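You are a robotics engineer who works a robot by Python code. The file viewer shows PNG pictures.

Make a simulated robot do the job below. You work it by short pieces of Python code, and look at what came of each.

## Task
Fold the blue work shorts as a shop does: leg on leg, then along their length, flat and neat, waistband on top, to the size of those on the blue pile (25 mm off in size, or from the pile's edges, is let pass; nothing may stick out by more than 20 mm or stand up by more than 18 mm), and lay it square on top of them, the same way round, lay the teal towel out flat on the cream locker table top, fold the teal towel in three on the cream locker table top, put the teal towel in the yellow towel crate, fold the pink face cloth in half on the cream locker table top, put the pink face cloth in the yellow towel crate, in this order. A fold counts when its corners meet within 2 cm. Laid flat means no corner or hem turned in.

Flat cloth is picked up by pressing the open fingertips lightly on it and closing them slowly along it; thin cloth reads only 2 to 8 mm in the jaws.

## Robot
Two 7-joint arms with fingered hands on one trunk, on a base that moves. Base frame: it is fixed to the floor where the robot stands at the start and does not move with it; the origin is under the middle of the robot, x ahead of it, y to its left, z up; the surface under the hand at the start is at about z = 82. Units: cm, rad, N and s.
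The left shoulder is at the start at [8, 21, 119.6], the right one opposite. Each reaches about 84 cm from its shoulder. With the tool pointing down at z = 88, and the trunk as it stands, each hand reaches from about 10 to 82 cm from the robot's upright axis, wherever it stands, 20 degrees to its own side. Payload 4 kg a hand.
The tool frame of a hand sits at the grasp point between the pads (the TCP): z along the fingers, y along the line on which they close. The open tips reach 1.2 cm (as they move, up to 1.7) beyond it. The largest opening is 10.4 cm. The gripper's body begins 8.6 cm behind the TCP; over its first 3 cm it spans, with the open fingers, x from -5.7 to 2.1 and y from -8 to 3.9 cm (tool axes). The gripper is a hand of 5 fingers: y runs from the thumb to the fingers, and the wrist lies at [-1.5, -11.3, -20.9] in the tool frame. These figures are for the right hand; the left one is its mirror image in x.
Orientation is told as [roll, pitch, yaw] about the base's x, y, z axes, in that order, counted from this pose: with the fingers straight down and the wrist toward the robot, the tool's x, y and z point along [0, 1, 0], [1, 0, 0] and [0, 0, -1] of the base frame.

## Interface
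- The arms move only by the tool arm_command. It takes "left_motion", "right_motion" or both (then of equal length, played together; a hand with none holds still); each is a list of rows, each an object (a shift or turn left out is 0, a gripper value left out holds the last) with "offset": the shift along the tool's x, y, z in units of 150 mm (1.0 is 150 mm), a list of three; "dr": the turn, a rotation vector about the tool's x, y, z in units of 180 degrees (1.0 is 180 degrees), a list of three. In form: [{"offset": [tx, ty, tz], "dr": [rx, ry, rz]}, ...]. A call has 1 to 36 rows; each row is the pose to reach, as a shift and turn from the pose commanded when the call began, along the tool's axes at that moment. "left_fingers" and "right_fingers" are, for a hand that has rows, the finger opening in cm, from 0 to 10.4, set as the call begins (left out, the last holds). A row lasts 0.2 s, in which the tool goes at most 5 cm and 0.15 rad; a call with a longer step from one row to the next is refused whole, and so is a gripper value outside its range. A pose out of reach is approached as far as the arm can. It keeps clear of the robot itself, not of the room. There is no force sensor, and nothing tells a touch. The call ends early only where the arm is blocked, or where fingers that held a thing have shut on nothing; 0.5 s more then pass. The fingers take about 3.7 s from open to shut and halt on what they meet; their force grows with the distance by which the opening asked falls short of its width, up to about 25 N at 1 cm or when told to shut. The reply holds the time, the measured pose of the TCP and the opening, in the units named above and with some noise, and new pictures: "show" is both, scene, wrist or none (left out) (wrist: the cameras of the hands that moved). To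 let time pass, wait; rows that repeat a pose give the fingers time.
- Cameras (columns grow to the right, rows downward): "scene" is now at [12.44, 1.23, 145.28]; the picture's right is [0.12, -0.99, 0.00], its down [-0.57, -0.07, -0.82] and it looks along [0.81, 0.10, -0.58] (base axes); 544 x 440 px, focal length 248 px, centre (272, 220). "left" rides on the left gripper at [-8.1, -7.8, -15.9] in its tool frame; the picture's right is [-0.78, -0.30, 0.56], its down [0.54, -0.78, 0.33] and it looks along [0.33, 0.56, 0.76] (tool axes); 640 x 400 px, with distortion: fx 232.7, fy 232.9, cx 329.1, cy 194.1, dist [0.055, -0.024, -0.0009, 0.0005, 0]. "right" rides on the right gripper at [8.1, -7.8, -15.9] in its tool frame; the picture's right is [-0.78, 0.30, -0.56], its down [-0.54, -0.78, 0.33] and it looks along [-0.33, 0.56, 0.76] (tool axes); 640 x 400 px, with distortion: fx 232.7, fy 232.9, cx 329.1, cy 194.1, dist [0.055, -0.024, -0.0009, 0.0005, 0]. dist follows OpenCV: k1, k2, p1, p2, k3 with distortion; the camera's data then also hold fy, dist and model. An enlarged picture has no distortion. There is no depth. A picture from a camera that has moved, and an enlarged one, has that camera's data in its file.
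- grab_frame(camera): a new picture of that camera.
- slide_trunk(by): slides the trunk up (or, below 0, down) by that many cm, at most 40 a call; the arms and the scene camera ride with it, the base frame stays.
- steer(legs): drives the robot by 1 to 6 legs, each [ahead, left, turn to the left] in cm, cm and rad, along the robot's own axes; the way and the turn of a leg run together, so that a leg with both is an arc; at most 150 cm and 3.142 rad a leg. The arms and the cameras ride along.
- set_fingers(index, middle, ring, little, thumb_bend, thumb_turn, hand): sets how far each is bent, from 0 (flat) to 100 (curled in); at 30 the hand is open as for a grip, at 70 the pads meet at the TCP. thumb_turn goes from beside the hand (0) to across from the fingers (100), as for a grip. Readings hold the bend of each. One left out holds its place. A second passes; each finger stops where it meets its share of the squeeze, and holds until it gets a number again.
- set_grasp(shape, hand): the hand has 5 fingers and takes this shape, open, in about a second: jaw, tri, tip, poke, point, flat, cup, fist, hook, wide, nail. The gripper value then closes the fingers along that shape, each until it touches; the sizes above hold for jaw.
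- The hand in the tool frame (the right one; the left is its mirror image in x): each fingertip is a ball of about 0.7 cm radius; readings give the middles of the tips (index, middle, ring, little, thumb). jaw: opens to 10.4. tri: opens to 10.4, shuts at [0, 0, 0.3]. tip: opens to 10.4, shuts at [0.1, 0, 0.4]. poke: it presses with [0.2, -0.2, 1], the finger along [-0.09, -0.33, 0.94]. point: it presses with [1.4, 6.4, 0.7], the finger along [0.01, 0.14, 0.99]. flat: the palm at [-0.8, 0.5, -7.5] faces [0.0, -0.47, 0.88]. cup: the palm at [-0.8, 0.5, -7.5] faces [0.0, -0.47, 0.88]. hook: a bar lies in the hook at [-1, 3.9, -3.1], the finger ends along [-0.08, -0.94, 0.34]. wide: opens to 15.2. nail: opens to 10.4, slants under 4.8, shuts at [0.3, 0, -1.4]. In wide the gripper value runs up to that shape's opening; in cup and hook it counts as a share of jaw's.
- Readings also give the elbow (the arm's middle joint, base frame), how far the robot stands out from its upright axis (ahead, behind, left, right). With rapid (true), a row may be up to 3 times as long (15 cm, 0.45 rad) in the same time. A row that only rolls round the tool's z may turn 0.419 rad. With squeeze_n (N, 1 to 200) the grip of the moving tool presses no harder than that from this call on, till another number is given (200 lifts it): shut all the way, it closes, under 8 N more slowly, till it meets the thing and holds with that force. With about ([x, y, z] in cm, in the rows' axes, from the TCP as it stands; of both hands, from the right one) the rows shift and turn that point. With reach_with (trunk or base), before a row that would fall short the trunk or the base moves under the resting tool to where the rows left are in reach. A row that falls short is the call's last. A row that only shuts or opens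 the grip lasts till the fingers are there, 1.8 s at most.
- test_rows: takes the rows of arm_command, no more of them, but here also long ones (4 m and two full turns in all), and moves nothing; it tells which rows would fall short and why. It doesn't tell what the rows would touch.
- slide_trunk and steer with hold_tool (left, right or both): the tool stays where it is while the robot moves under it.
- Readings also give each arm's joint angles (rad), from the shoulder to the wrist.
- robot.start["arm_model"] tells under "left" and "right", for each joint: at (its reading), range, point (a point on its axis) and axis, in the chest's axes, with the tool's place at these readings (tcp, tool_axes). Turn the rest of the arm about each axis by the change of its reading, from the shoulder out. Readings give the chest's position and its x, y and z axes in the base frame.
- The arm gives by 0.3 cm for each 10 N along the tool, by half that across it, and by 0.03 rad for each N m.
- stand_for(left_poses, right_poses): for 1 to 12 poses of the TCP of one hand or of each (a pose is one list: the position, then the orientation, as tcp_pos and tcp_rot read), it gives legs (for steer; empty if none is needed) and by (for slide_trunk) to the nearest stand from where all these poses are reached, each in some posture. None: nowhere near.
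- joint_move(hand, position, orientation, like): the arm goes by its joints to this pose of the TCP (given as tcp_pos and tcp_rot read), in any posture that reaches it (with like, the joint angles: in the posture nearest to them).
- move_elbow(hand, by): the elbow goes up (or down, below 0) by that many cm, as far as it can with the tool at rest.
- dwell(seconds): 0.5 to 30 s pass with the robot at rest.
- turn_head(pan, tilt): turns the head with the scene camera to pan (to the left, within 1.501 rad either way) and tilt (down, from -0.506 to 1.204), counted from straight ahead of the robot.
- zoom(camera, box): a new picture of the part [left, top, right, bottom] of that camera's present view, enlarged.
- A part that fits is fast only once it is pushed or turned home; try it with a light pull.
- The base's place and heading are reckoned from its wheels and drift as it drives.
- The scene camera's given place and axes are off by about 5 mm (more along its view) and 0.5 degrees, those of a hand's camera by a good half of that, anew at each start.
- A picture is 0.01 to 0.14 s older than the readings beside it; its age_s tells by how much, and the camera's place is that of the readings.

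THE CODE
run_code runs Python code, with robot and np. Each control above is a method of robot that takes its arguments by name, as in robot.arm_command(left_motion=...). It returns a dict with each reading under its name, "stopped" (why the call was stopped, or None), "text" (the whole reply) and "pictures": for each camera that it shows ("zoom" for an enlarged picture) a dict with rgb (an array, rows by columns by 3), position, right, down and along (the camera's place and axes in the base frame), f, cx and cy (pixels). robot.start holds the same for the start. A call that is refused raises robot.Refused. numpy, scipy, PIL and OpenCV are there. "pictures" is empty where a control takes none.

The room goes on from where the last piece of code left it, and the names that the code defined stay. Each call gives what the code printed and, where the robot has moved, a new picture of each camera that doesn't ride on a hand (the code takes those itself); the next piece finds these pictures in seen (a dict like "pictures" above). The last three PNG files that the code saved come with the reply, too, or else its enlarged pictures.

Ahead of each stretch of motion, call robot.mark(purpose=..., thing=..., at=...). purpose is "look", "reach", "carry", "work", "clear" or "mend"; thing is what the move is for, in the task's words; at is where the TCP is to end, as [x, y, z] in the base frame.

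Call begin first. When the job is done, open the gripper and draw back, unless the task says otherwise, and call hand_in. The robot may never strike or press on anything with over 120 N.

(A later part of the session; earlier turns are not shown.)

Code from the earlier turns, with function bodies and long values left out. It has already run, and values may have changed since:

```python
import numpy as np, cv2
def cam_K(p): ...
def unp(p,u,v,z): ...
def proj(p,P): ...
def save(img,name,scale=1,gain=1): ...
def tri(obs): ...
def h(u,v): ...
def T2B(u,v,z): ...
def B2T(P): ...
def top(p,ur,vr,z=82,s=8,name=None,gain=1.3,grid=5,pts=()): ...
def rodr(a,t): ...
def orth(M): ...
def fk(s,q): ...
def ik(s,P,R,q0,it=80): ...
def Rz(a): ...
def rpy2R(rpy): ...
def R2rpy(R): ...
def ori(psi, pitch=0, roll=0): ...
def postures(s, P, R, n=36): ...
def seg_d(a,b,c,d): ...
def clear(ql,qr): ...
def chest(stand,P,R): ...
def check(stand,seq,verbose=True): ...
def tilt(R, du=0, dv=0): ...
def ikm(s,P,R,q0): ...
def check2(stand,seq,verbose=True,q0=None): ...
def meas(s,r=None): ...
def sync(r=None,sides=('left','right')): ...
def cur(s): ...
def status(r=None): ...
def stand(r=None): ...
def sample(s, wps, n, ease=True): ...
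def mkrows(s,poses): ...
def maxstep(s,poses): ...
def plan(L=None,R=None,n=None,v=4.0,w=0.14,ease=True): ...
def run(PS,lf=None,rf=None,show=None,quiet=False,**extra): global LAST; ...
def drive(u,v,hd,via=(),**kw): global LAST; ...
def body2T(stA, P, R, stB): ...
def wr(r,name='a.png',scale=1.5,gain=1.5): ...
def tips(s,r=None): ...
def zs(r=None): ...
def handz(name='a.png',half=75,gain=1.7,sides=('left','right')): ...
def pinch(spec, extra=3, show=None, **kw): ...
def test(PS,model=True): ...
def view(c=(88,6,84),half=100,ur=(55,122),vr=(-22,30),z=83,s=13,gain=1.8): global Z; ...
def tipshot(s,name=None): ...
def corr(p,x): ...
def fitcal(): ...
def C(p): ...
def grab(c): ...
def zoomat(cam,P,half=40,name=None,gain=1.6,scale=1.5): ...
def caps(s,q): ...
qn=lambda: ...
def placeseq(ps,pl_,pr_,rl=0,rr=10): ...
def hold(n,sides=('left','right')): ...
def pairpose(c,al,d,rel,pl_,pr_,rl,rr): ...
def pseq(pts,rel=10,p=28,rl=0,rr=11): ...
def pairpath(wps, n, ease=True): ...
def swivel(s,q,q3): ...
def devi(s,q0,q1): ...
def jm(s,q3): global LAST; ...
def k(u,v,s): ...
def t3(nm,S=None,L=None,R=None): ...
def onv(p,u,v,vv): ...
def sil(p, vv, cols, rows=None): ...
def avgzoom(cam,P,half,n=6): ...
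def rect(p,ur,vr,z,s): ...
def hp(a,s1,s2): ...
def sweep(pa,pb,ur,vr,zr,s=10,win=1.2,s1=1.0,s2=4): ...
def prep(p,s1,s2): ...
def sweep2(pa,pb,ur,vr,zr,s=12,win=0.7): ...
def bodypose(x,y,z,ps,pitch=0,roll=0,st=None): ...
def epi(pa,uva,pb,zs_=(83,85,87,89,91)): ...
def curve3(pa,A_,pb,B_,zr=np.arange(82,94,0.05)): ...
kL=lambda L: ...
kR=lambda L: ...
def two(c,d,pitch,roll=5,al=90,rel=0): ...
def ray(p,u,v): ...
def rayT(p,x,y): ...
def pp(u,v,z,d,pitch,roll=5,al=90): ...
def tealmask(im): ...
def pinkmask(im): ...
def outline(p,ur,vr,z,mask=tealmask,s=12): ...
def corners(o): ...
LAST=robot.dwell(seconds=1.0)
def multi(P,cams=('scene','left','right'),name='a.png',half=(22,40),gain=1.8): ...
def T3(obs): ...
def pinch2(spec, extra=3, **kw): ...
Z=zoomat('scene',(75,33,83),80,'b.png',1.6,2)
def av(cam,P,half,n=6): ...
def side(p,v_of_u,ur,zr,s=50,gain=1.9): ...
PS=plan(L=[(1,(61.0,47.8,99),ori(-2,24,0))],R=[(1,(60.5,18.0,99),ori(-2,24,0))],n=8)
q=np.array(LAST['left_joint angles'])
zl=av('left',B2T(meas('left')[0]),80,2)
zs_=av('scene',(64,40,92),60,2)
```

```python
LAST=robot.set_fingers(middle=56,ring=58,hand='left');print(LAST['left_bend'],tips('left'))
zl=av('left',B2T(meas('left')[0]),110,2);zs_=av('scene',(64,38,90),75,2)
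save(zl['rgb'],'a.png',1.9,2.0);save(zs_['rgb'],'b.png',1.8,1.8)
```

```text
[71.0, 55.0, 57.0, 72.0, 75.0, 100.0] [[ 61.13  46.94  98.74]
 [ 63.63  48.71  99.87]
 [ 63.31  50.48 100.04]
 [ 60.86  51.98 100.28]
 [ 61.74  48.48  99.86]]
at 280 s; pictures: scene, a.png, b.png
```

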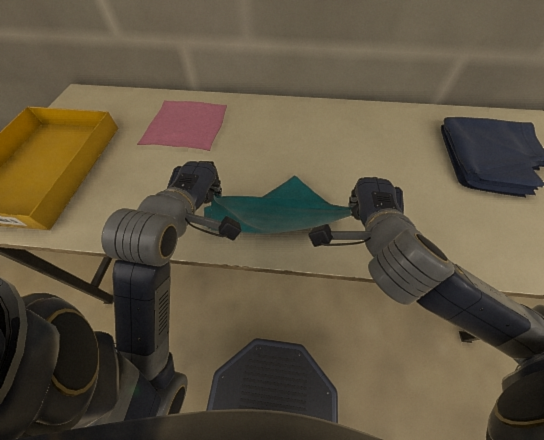

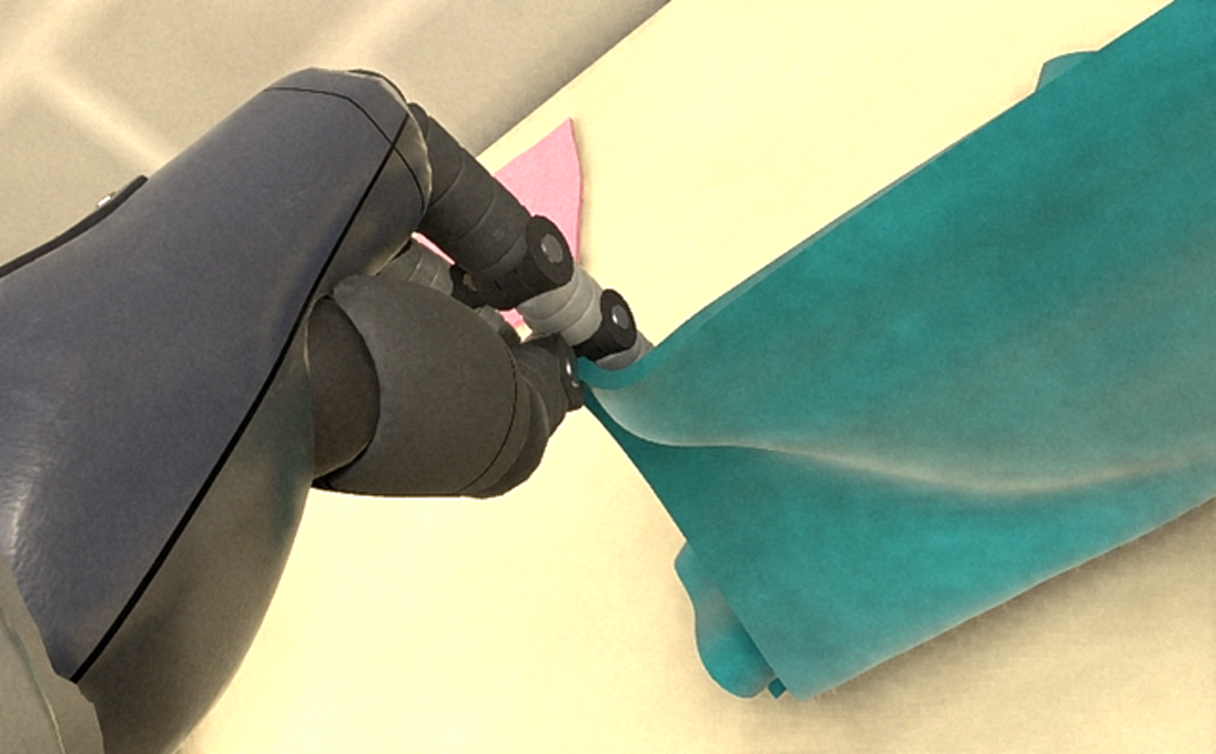

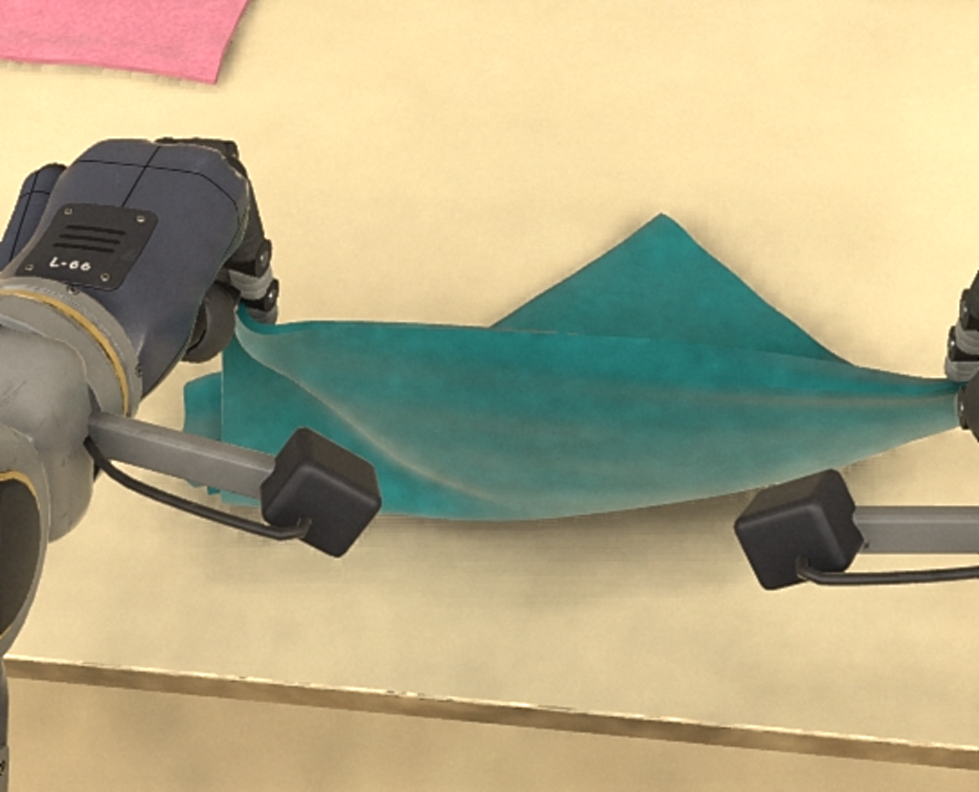

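```python
LAST=robot.set_fingers(middle=76,ring=71,hand='left');print(LAST['left_bend'],tips('left'))
handz(half=70)
```

```text
[71.0, 59.0, 71.0, 72.0, 76.0, 100.0] [[ 60.96  47.05  98.65]
 [ 63.14  48.8   99.6 ]
 [ 61.59  50.5   99.35]
 [ 60.84  52.02 100.22]
 [ 61.73  48.52  99.8 ]]
at 281 s; pictures: scene, a.png
```

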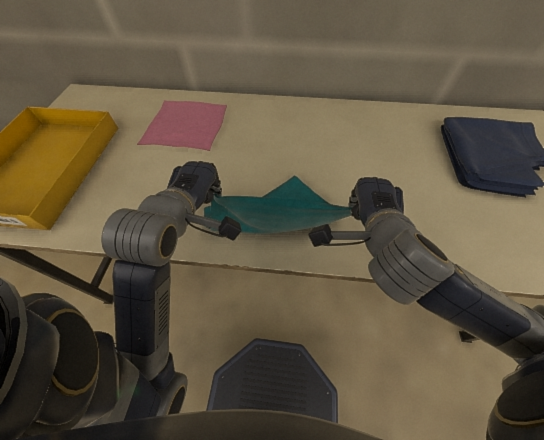

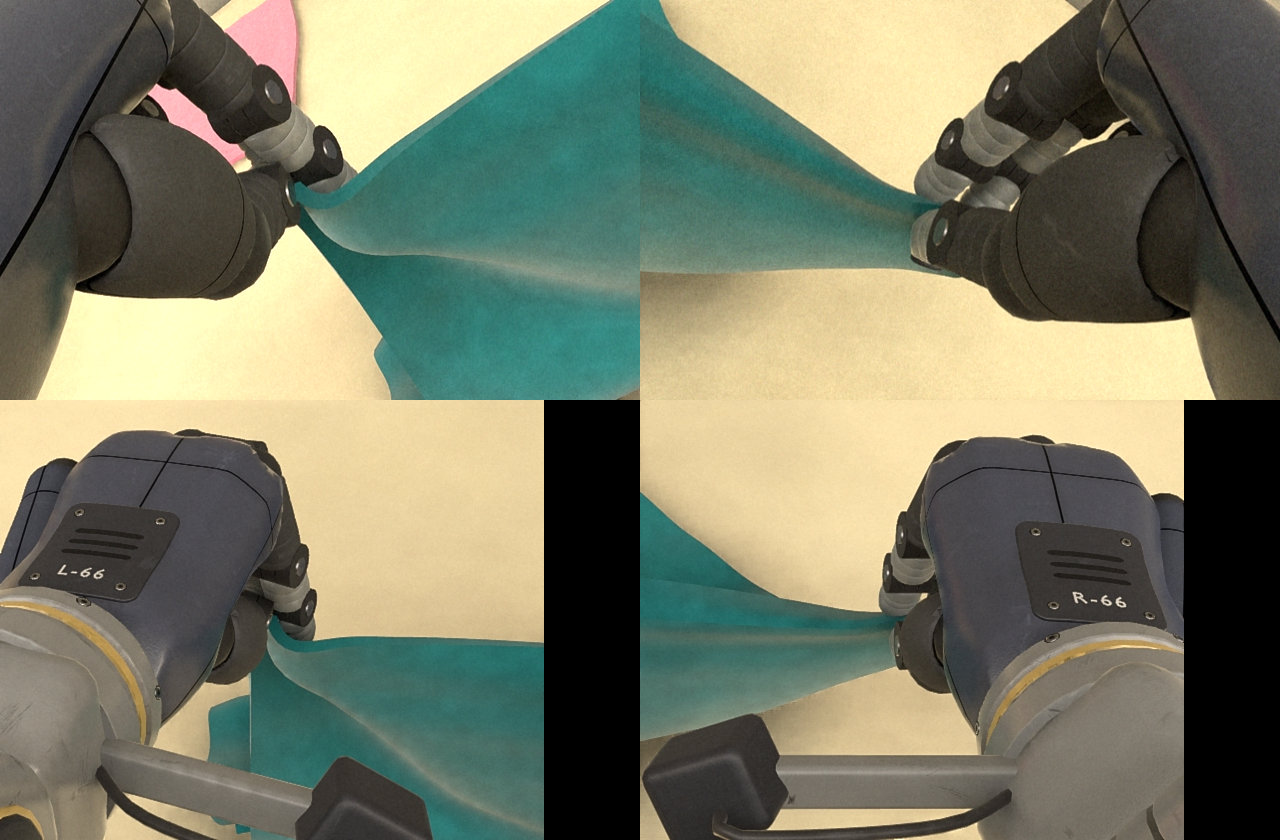

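```python
robot.mark(purpose='mend',thing='teal towel',at=T2B(43,46.8,110).tolist())
LAST=robot.move_elbow(hand='left',by=12);status()
PS=plan(L=[(1,(63.5,46.6,109.3),ori(-1,24,-2))],R=[(1,(64.5,18.2,110),ori(-1,24,2))],n=6)
if test(PS):
    check2(stand(),[(PS['left'][-1],PS['right'][-1])],True,qn())
    run(PS)
    r=drive(-3,30.8,-0.5)
    p=grab('scene');save(p['rgb'],'a.png',2,1.3)
```

```text
t 283.6 stopped None stand [17.72 30.62] -0.7 chest z 119.59
left T [61.01 47.69 99.  ] err [ 0.01 -0.11  0.  ] rerr 0.005 w 0.44 psi -2 z [ 0.41 -0.01 -0.91] elb [ 25.43  28.16 101.  ] q [ 1.64 -0.89 -1.38  2.43 -0.17 -1.24 -0.86]
right T [60.51 17.85 99.02] err [ 0.01 -0.15  0.02] rerr 0.004 w 0.0 psi -2 z [ 0.4  -0.02 -0.92] elb [37.51 -9.04 99.4 ] q [ 0.9   0.83 -1.68  2.38 -0.09 -1.65  1.09]
n [6, 6] [array([2.36, 0.01]), array([2.59, 0.01])] every row is in reach
model err 1.9 0.0 min clr 6.2 at 5
1.9 0.0 clr 6.2 [ 1.87 -1.15 -1.94  2.38 -0.65 -1.41 -0.8 ] [ 0.56  1.07 -1.01  2.25  0.35 -1.84  0.92] elz 107 104
t 286.7 stopped None stand [17.72 30.62] -0.7 chest z 119.66
left T [ 63.48  46.61 109.27] err [-0.02  0.01 -0.03] rerr 0.004 w 0.48 psi -1 z [ 0.41 -0.04 -0.91] elb [42.64 66.56 99.4 ] q [ 0.68  0.87 -0.87  2.37  0.34 -1.83  0.67]
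right T [ 64.55  18.2  110.03] err [ 0.05 -0.    0.03] rerr 0.003 w 0.0 psi -1 z [ 0.41  0.03 -0.91] elb [ 46.13  -6.72 105.2 ] q [ 0.6   1.1  -1.03  2.28  0.38 -1.84  0.95]
legs [[-20.72  -0.04   0.  ]]
t 288.9 stopped None stand [-3.34 31.04] -0.5 chest z 119.66
left T [ 42.44  47.1  109.39] err [0. 0. 0.] rerr 0.0 w 0.51 psi -1 z [ 0.41 -0.04 -0.91] elb [21.6  66.92 99.4 ] q [ 0.68  0.87 -0.87  2.37  0.34 -1.83  0.67]
right T [ 43.56  18.71 110.12] err [0. 0. 0.] rerr 0.0 w 0.0 psi -1 z [ 0.41  0.03 -0.91] elb [ 25.5   -6.31 105.2 ] q [ 0.6   1.1  -1.03  2.29  0.37 -1.84  0.95]
at 289 s; pictures: scene, a.png
```

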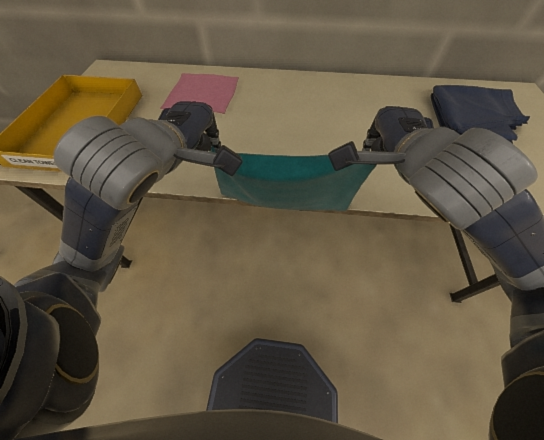

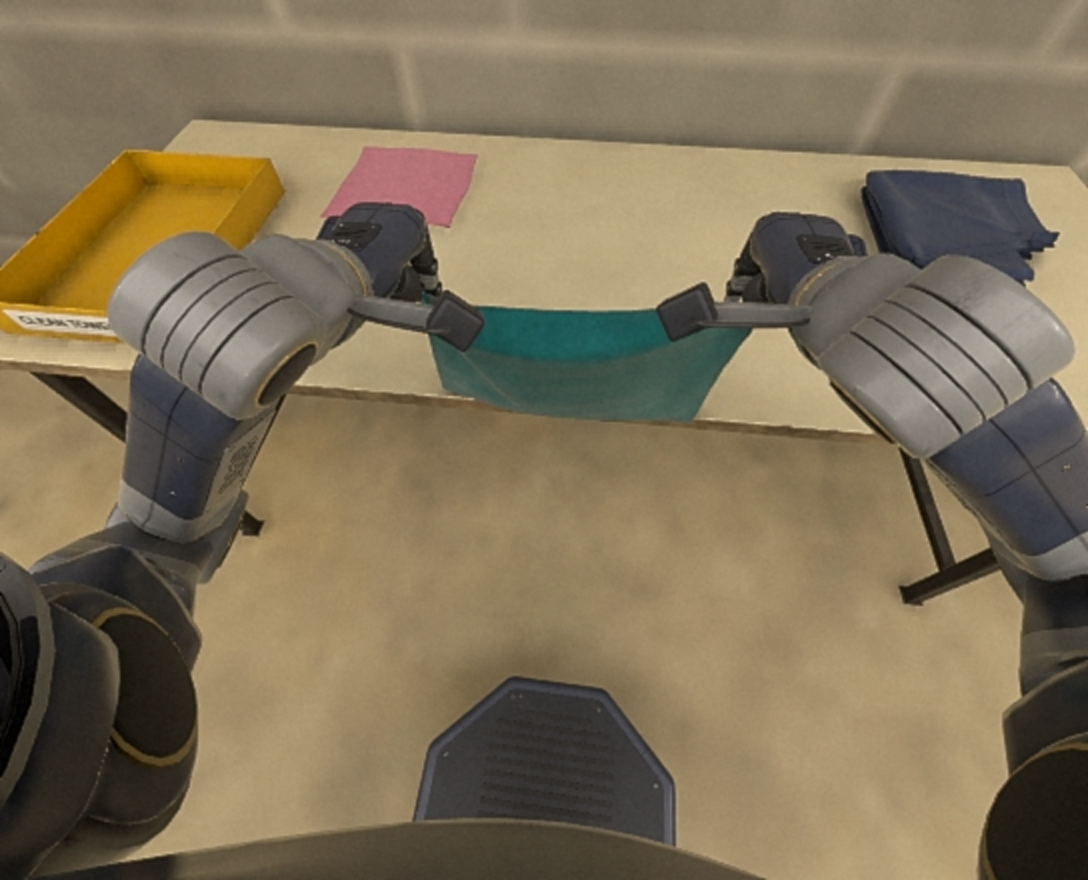

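```python
p=grab('scene');save(p['rgb'],'b.png',2,1.3)
PLc=grab('left');PRc=grab('right');save(np.vstack([PLc['rgb'],PRc['rgb']]),'a.png',1.5,1.5)
```

```text
at 289 s; pictures: b.png, a.png
```

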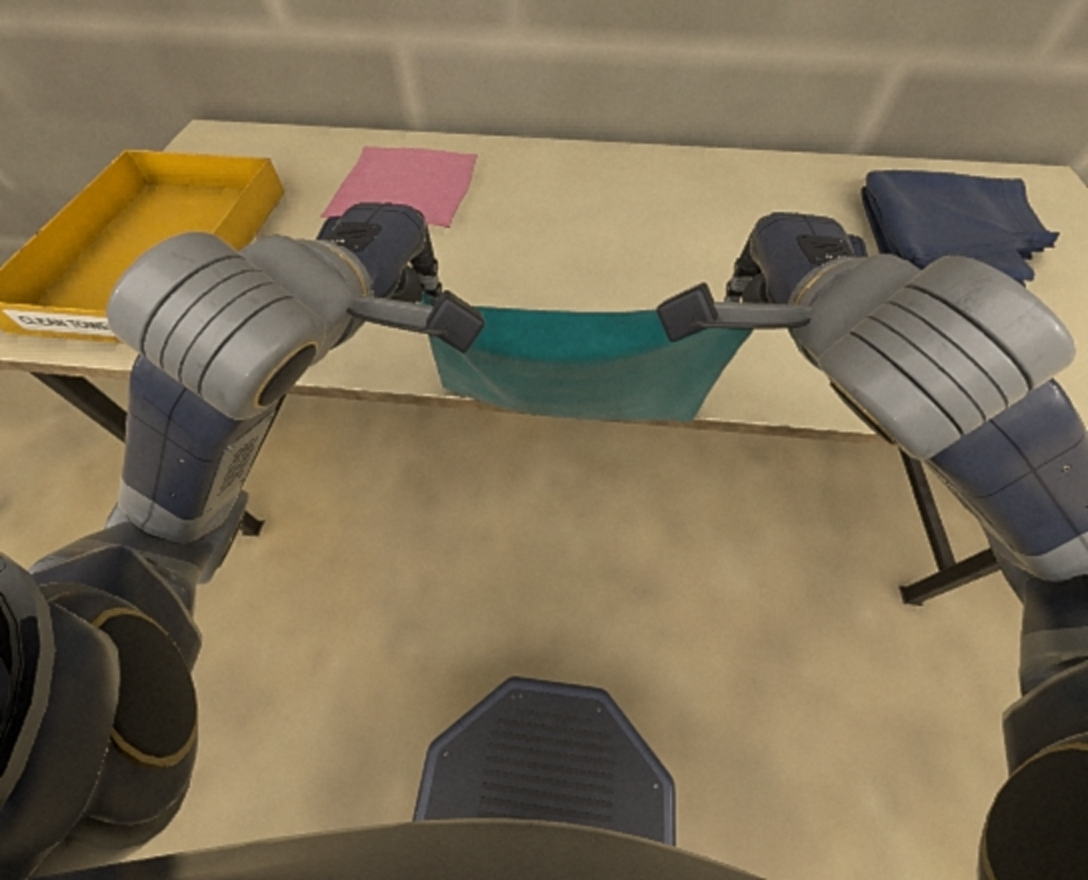

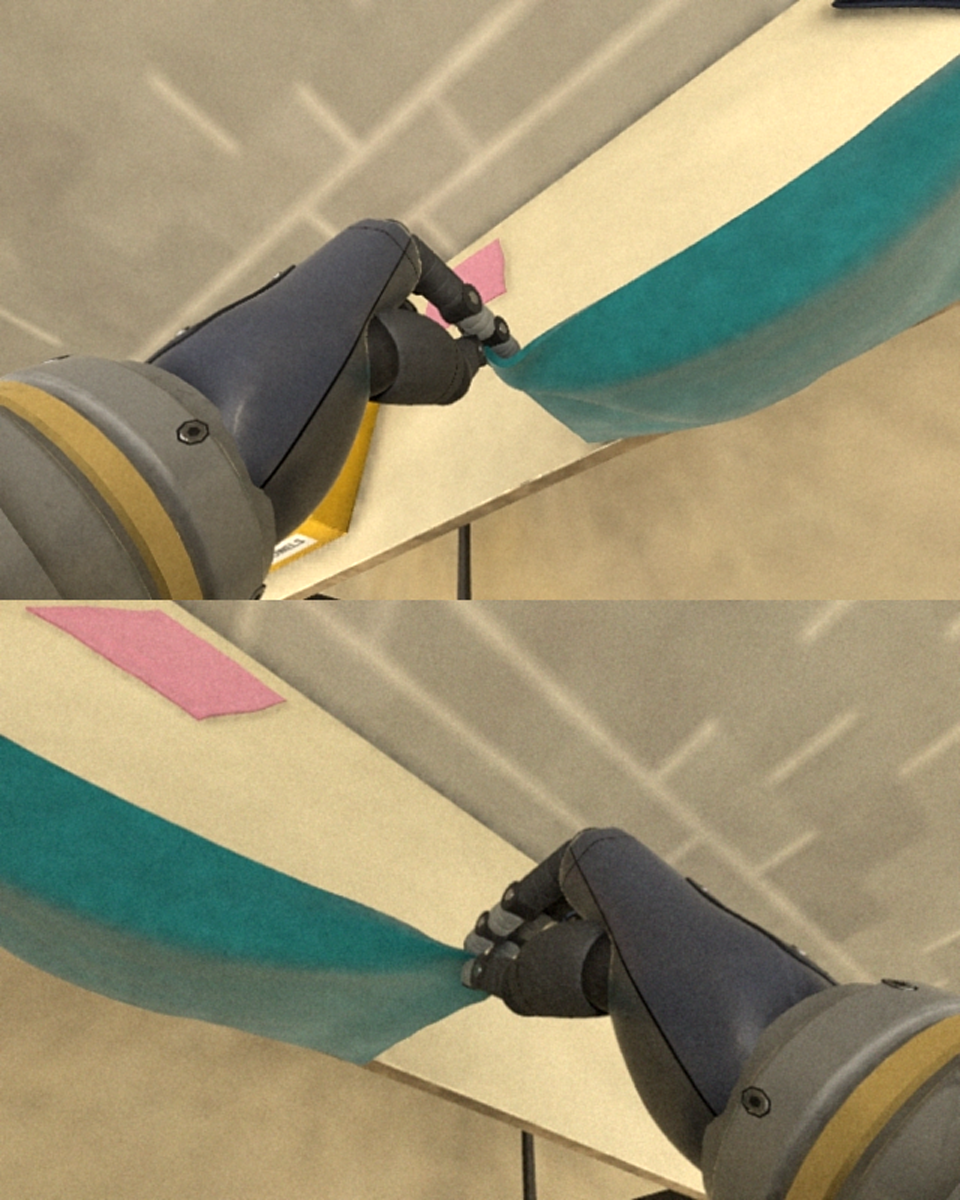

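```python
PS=plan(L=[(1,(42.0,47.0,127.3),ori(-1,36,-2))],R=[(1,(43.0,18.7,128),ori(-1,36,2))],n=7)
if test(PS):
    check2(stand(),[(PS['left'][-1],PS['right'][-1])],True,qn())
    run(PS)
    r=drive(-11,31.0,-0.5)
    p=grab('scene');save(p['rgb'],'a.png',2,1.3)
```

```text
n [7, 7] [array([3.49, 0.04]), array([3.48, 0.04])] every row is in reach
model err 0.0 0.0 min clr 7.5 at 0
0.0 0.0 clr 7.5 [ 0.58  1.5  -0.52  2.18  0.72 -1.98  0.8 ] [ 0.46  1.61 -0.66  2.1   0.64 -2.    0.93] elz 116 119
t 291.3 stopped None stand [-3.35 31.05] -0.5 chest z 119.72
left T [ 42.17  47.   127.19] err [ 0.17 -0.   -0.11] rerr 0.008 w 0.51 psi -1 z [ 0.58 -0.05 -0.81] elb [ 25.92  73.88 120.6 ] q [ 0.78  1.66 -0.63  2.2   0.92 -1.84  1.  ]
right T [ 43.17  18.76 127.98] err [ 0.17  0.06 -0.02] rerr 0.001 w 0.0 psi -1 z [ 0.59  0.03 -0.81] elb [ 26.8   -9.67 125.3 ] q [ 0.68  1.8  -0.77  2.12  0.89 -1.82  1.16]
legs [[-7.65 -0.11 -0.  ]]
t 294.0 stopped None stand [-10.9   30.87] -0.6 chest z 119.69
left T [ 34.37  46.89 127.23] err [0. 0. 0.] rerr 0.0 w 0.53 psi -1 z [ 0.58 -0.05 -0.81] elb [ 18.2   73.78 120.6 ] q [ 0.78  1.66 -0.63  2.2   0.92 -1.84  1.  ]
right T [ 35.34  18.63 127.99] err [0. 0. 0.] rerr 0.0 w 0.0 psi -1 z [ 0.59  0.03 -0.81] elb [ 20.82  -8.08 123.  ] q [ 0.6   1.73 -0.73  2.12  0.81 -1.9   1.08]
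at 294 s; pictures: scene, a.png
```

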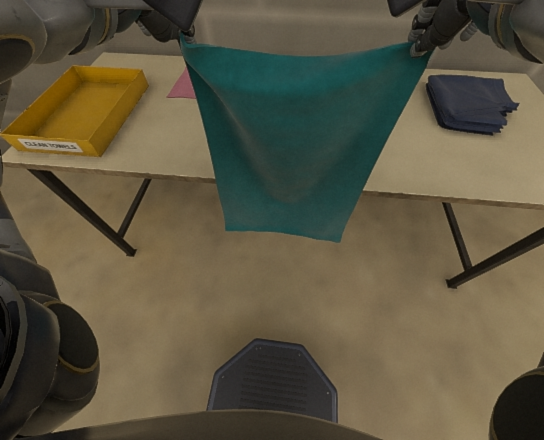

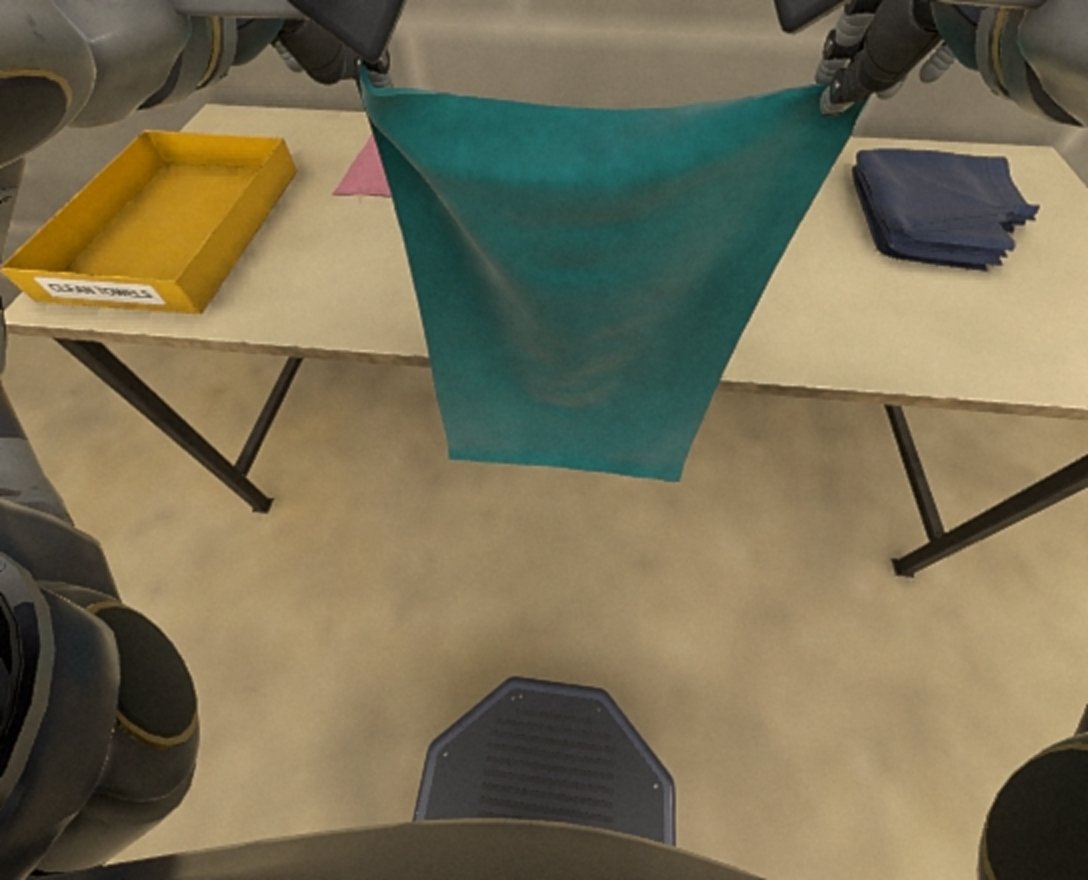

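```python
robot.mark(purpose='mend',thing='teal towel',at=T2B(107,47.3,86.5).tolist())
PS=plan(L=[(0.45,(41.5,47.1,106),ori(-1,24,-2)),(0.75,(49.5,47.3,92.5),ori(-1,17,-2)),(1,(58.3,47.4,87.0),ori(-1,10,-2))],
        R=[(0.45,(42.0,18.3,106.6),ori(-1,24,2)),(0.75,(49.7,18.0,93.2),ori(-1,17,2)),(1,(58.0,17.8,87.5),ori(-1,10,2))],n=18)
if test(PS):
    run(PS)
    r=drive(37.5,30.4,-0.6)
    view(c=(84,33,83),half=150,ur=(48,118),vr=(8,58),z=82.5,s=13,gain=1.5)
    handz()
```

```text
n [18, 18] [array([4.24, 0.03]), array([4.17, 0.03])] every row is in reach
model err 0.0 0.0 min clr 7.6 at 0
t 298.9 stopped None stand [-10.88  30.88] -0.6 chest z 119.78
left T [58.35 47.39 87.03] err [ 0.05 -0.01  0.03] rerr 0.003 w 0.51 psi -1 z [ 0.17 -0.04 -0.98] elb [ 19.05  67.82 106.  ] q [ 0.57  1.11 -1.4   1.16  0.57 -0.84  0.78]
right T [58.01 17.77 87.56] err [ 0.01 -0.03  0.06] rerr 0.002 w 0.0 psi -1 z [ 0.18  0.03 -0.98] elb [ 20.88  -4.67 108.7 ] q [ 0.47  1.2  -1.52  1.16  0.57 -0.87  0.98]
legs [[48.38  0.01 -0.  ]]
t 302.9 stopped None stand [36.64 30.52] -0.1 chest z 119.78
left T [105.76  47.48  86.96] err [0. 0. 0.] rerr 0.0 w 0.51 psi -1 z [ 0.17 -0.04 -0.98] elb [ 66.28  67.55 106.  ] q [ 0.57  1.1  -1.4   1.17  0.57 -0.84  0.78]
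right T [105.77  17.9   87.48] err [0. 0. 0.] rerr 0.0 w 0.0 psi 0 z [ 0.17  0.03 -0.98] elb [ 68.7   -4.83 108.7 ] q [ 0.47  1.2  -1.52  1.16  0.57 -0.87  0.98]
at 305 s; pictures: scene, b.png, c.png, a.png
```

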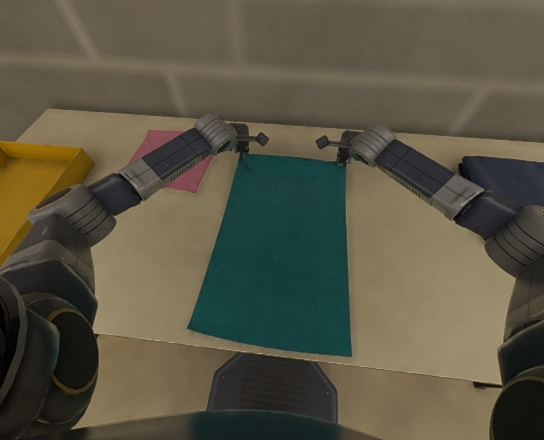

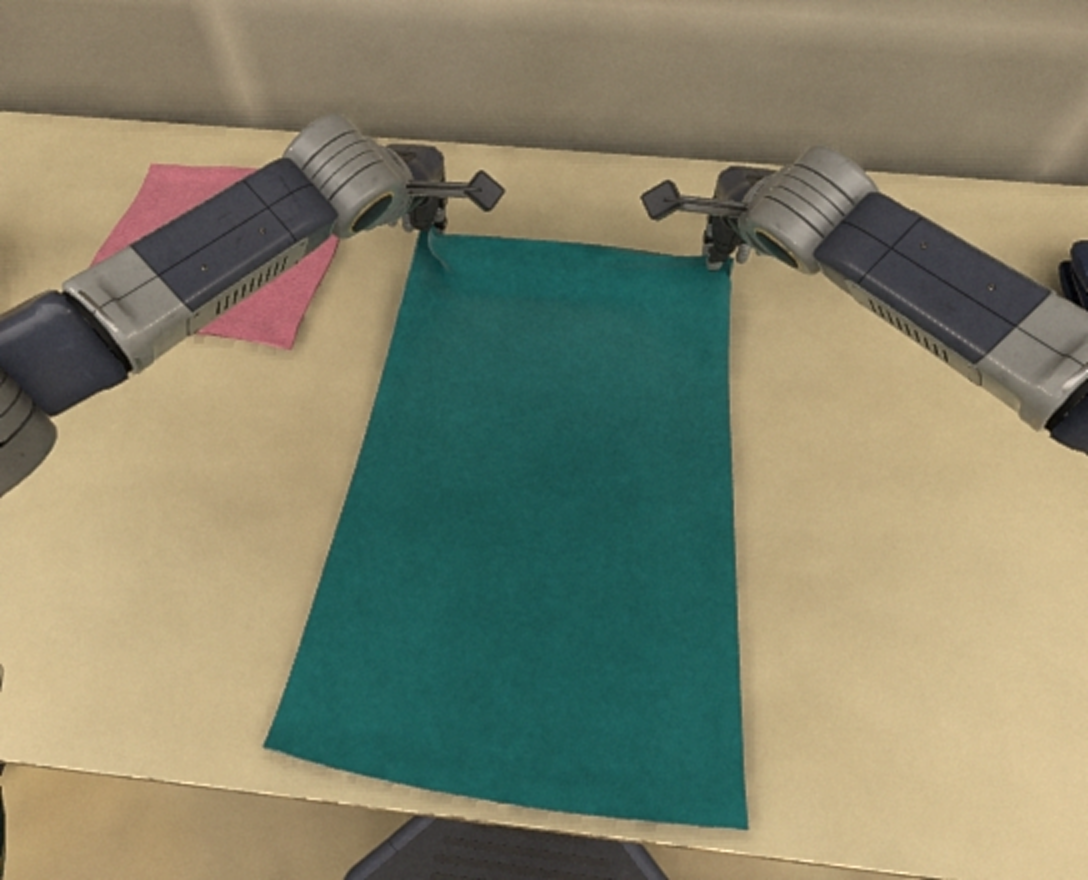

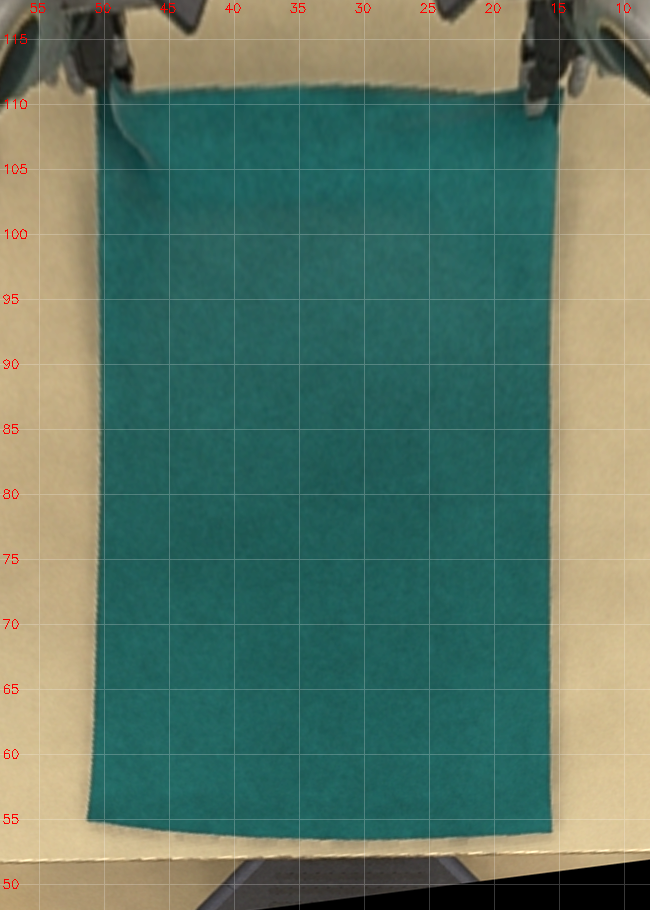

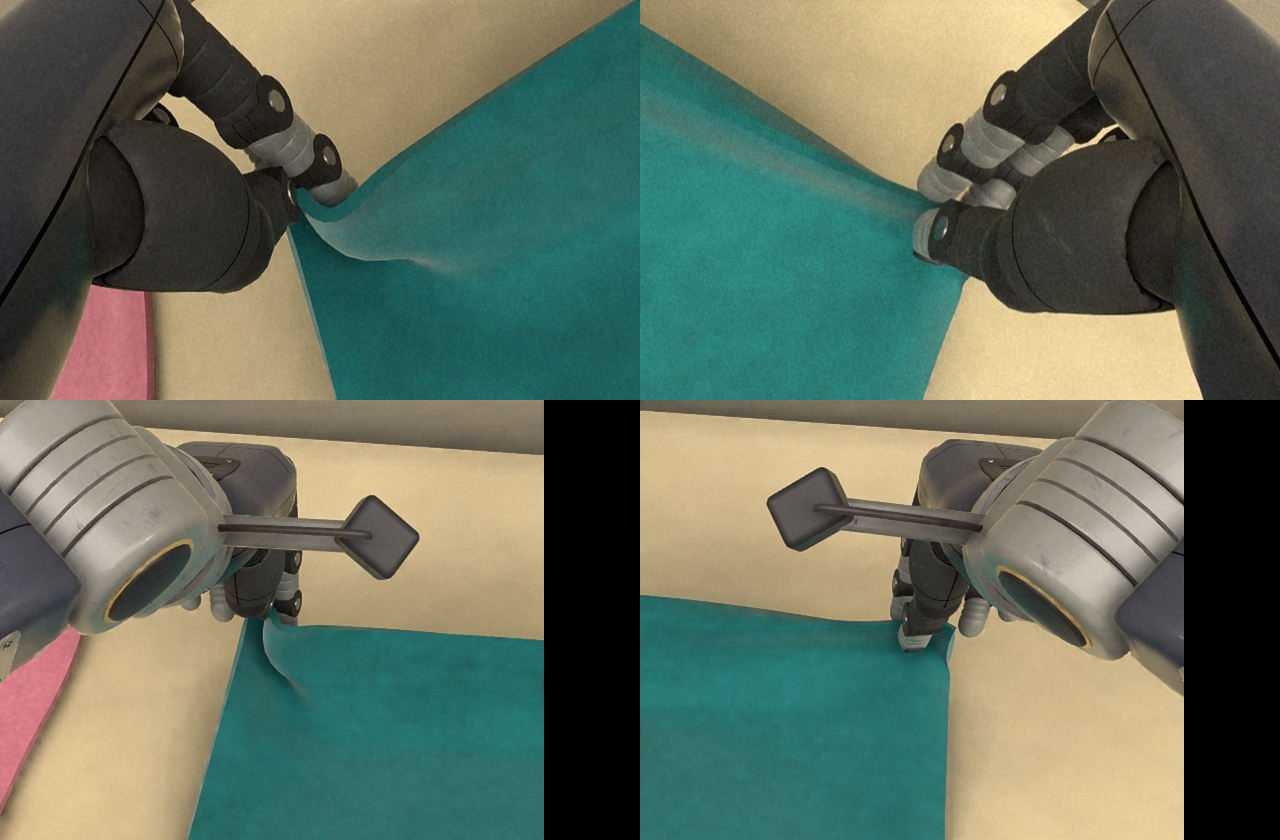

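```python
robot.mark(purpose='work',thing='teal towel',at=T2B(83,47.9,86.5).tolist())
PS=plan(L=[(0.42,(109.4,47.8,86.4),ori(0,10,-2)),(0.5,(109.4,47.8,86.6),ori(0,11,-2)),(1,(105.4,47.9,93.0),ori(0,22,0))],
        R=[(0.42,(110.3,17.7,87.0),ori(0,10,2)),(0.5,(110.3,17.7,87.2),ori(0,11,2)),(1,(106.3,17.8,93.6),ori(0,22,0))],n=11,ease=False)
if test(PS):
    run(PS)
    Z1=zoomat('scene',(60,33,83),110);print(corners(outline(Z1,(48,75),(8,58),82.6)))
    r=drive(17.6,30.5,-0.1)
    view(c=(80,33,83),half=110,ur=(50,110),vr=(8,58),z=82.7,s=14,gain=1.6)
    print(corners(outline(Z,(48,75),(8,58),82.6)))
    handz(half=110)
```

```text
n [11, 11] [array([2.22, 0.04]), array([2.22, 0.04])] every row is in reach
model err 0.0 0.0 min clr 8.1 at 10
t 307.8 stopped None stand [36.64 30.52] -0.1 chest z 119.8
left T [105.39  47.93  93.06] err [-0.01  0.03  0.06] rerr 0.005 w 0.53 psi 0 z [ 0.37 -0.   -0.93] elb [ 64.19  69.25 105.1 ] q [ 0.67  1.07 -1.39  1.4   0.29 -0.88  0.93]
right T [106.24  17.83  93.64] err [-0.06  0.03  0.04] rerr 0.006 w 0.0 psi 0 z [ 0.38  0.   -0.93] elb [ 67.79  -6.43 108.8 ] q [ 0.54  1.2  -1.5   1.34  0.31 -0.91  1.12]
{'FL': array([74.96, 50.12]), 'FR': array([74.96, 15.38]), 'NL': array([58.46, 50.46]), 'NR': array([58.21, 15.04])}
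legs [[-19.04  -0.06   0.  ]]
t 310.0 stopped None stand [17.98 30.69] 0.2 chest z 119.8
left T [86.03 47.75 93.07] err [0. 0. 0.] rerr 0.0 w 0.53 psi 0 z [ 0.37 -0.   -0.93] elb [ 44.93  69.07 105.1 ] q [ 0.67  1.07 -1.39  1.4   0.29 -0.88  0.93]
right T [86.95 17.66 93.68] err [0. 0. 0.] rerr 0.0 w 0.0 psi 0 z [ 0.37  0.   -0.93] elb [ 48.52  -6.61 108.8 ] q [ 0.54  1.2  -1.5   1.34  0.31 -0.91  1.12]
{'FL': array([74.96, 50.21]), 'FR': array([74.96, 15.46]), 'NL': array([58.46, 50.54]), 'NR': array([58.12, 15.12])}
at 310 s; pictures: scene, b.png, c.png, a.png
```

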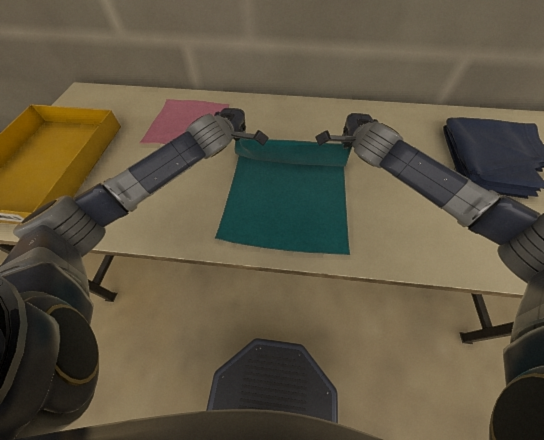

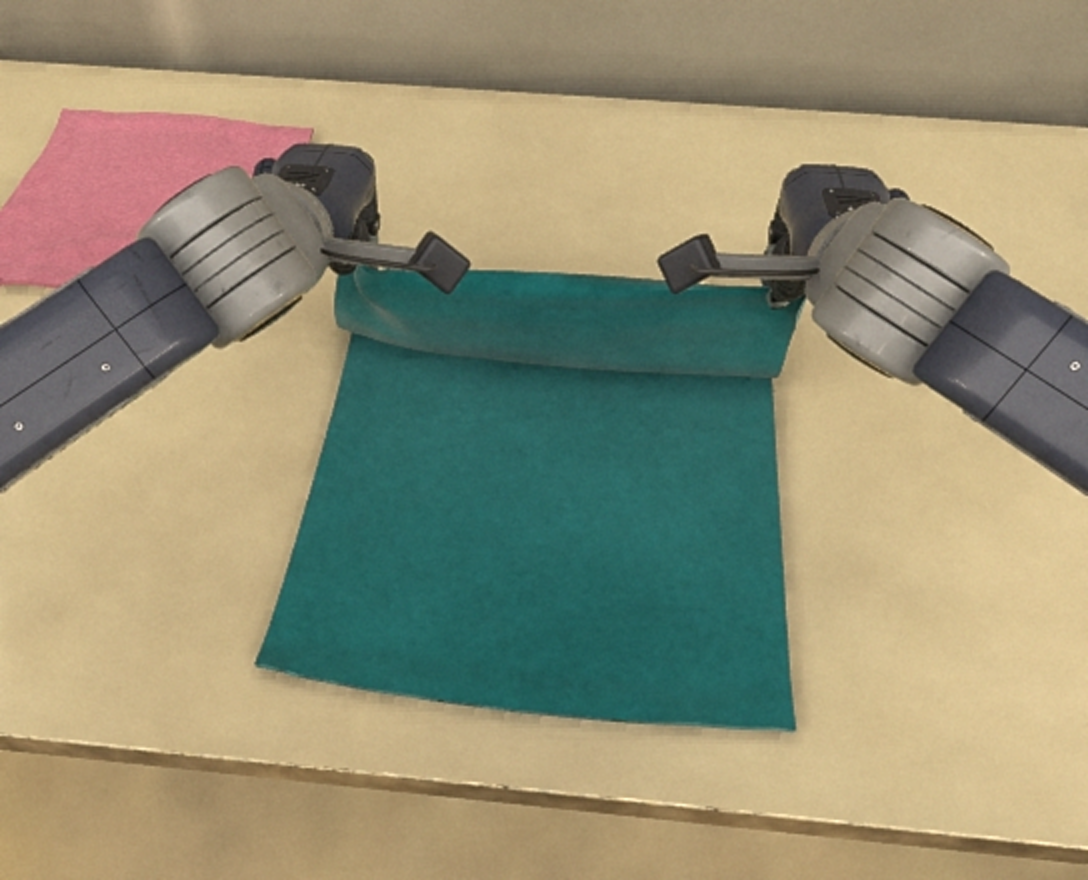

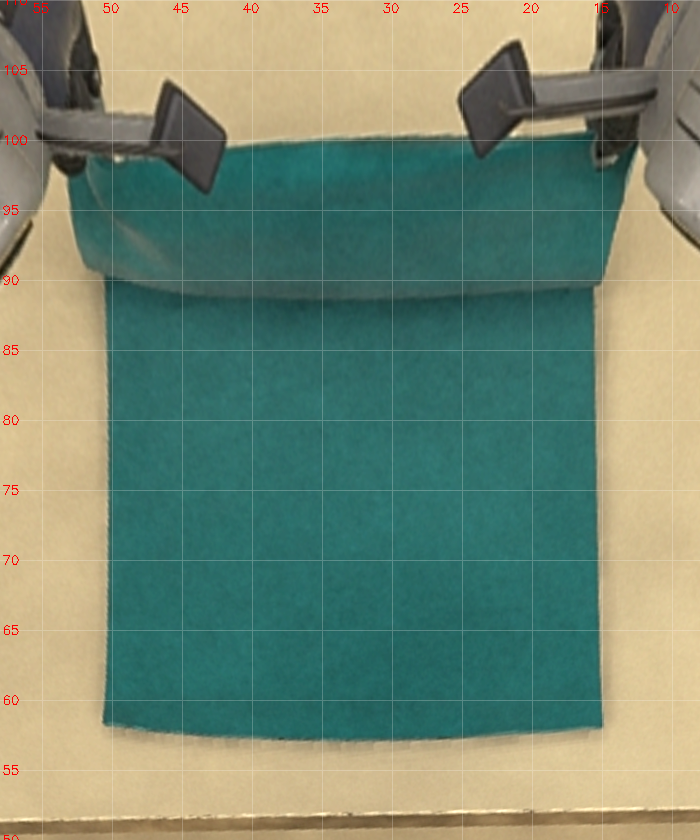

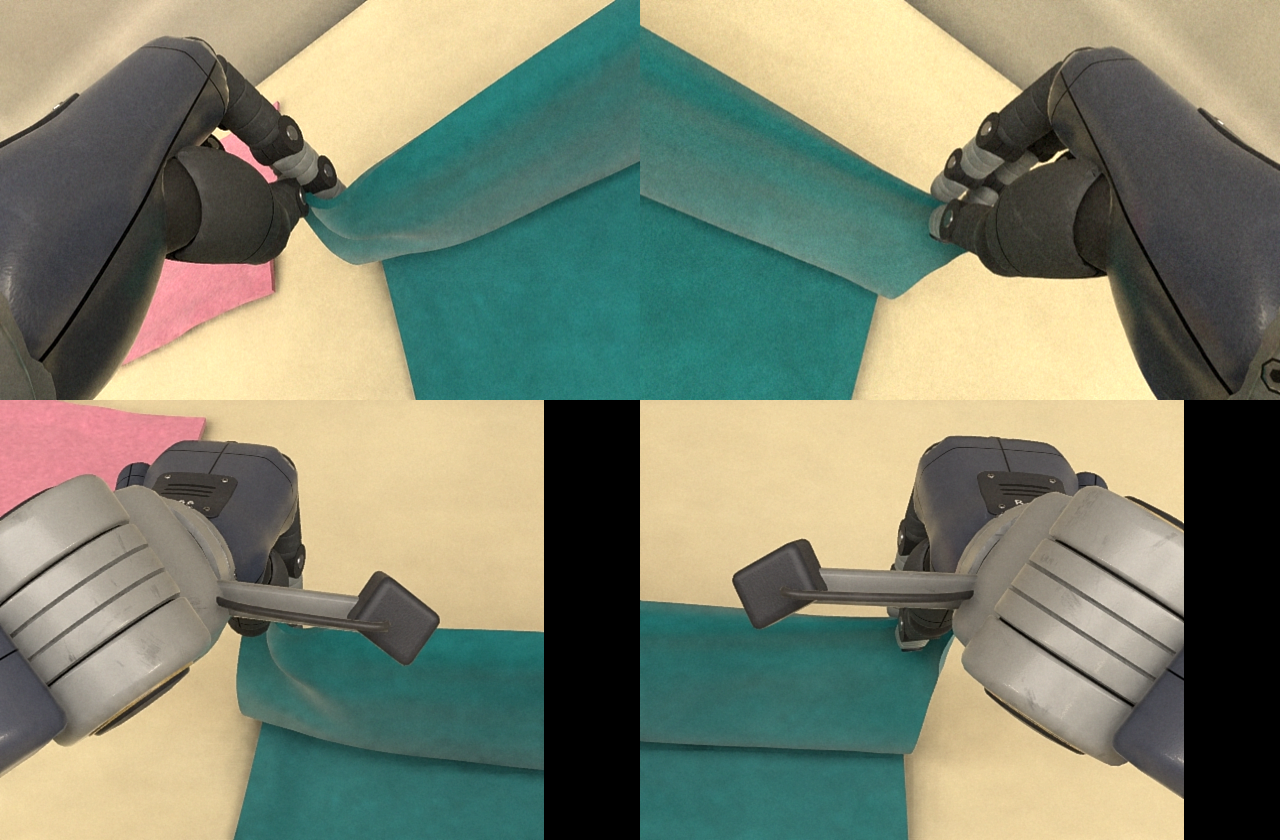

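```python
PS=plan(L=[(0.5,(83.9,47.7,90.3),ori(0,34,0)),(1,(82.6,47.7,86.2),ori(0,42,0))],R=[(0.5,(84.8,17.7,90.9),ori(0,34,0)),(1,(83.5,17.7,86.8),ori(0,42,0))],n=7)
if test(PS):
    run(PS)
    view(c=(80,33,83),half=90,ur=(50,110),vr=(8,58),z=83.2,s=14,gain=1.6)
    handz(half=110)
```

```text
n [7, 7] [array([1.51, 0.08]), array([1.51, 0.08])] every row is in reach
model err 0.0 0.0 min clr 8.0 at 6
t 312.0 stopped None stand [17.99 30.69] 0.2 chest z 119.83
left T [82.59 47.7  86.21] err [-0.01 -0.    0.01] rerr 0.0 w 0.53 psi 0 z [ 0.67  0.   -0.74] elb [33.9 64.3 94. ] q [ 0.87  0.54 -1.41  1.42 -0.73 -0.51  1.32]
right T [83.46 17.73 86.79] err [-0.04  0.03 -0.01] rerr 0.007 w 0.0 psi 0 z [ 0.67  0.01 -0.74] elb [40.49 -5.75 98.6 ] q [ 0.7   0.78 -1.62  1.38 -0.68 -0.76  1.62]
at 312 s; pictures: scene, b.png, c.png, a.png
```

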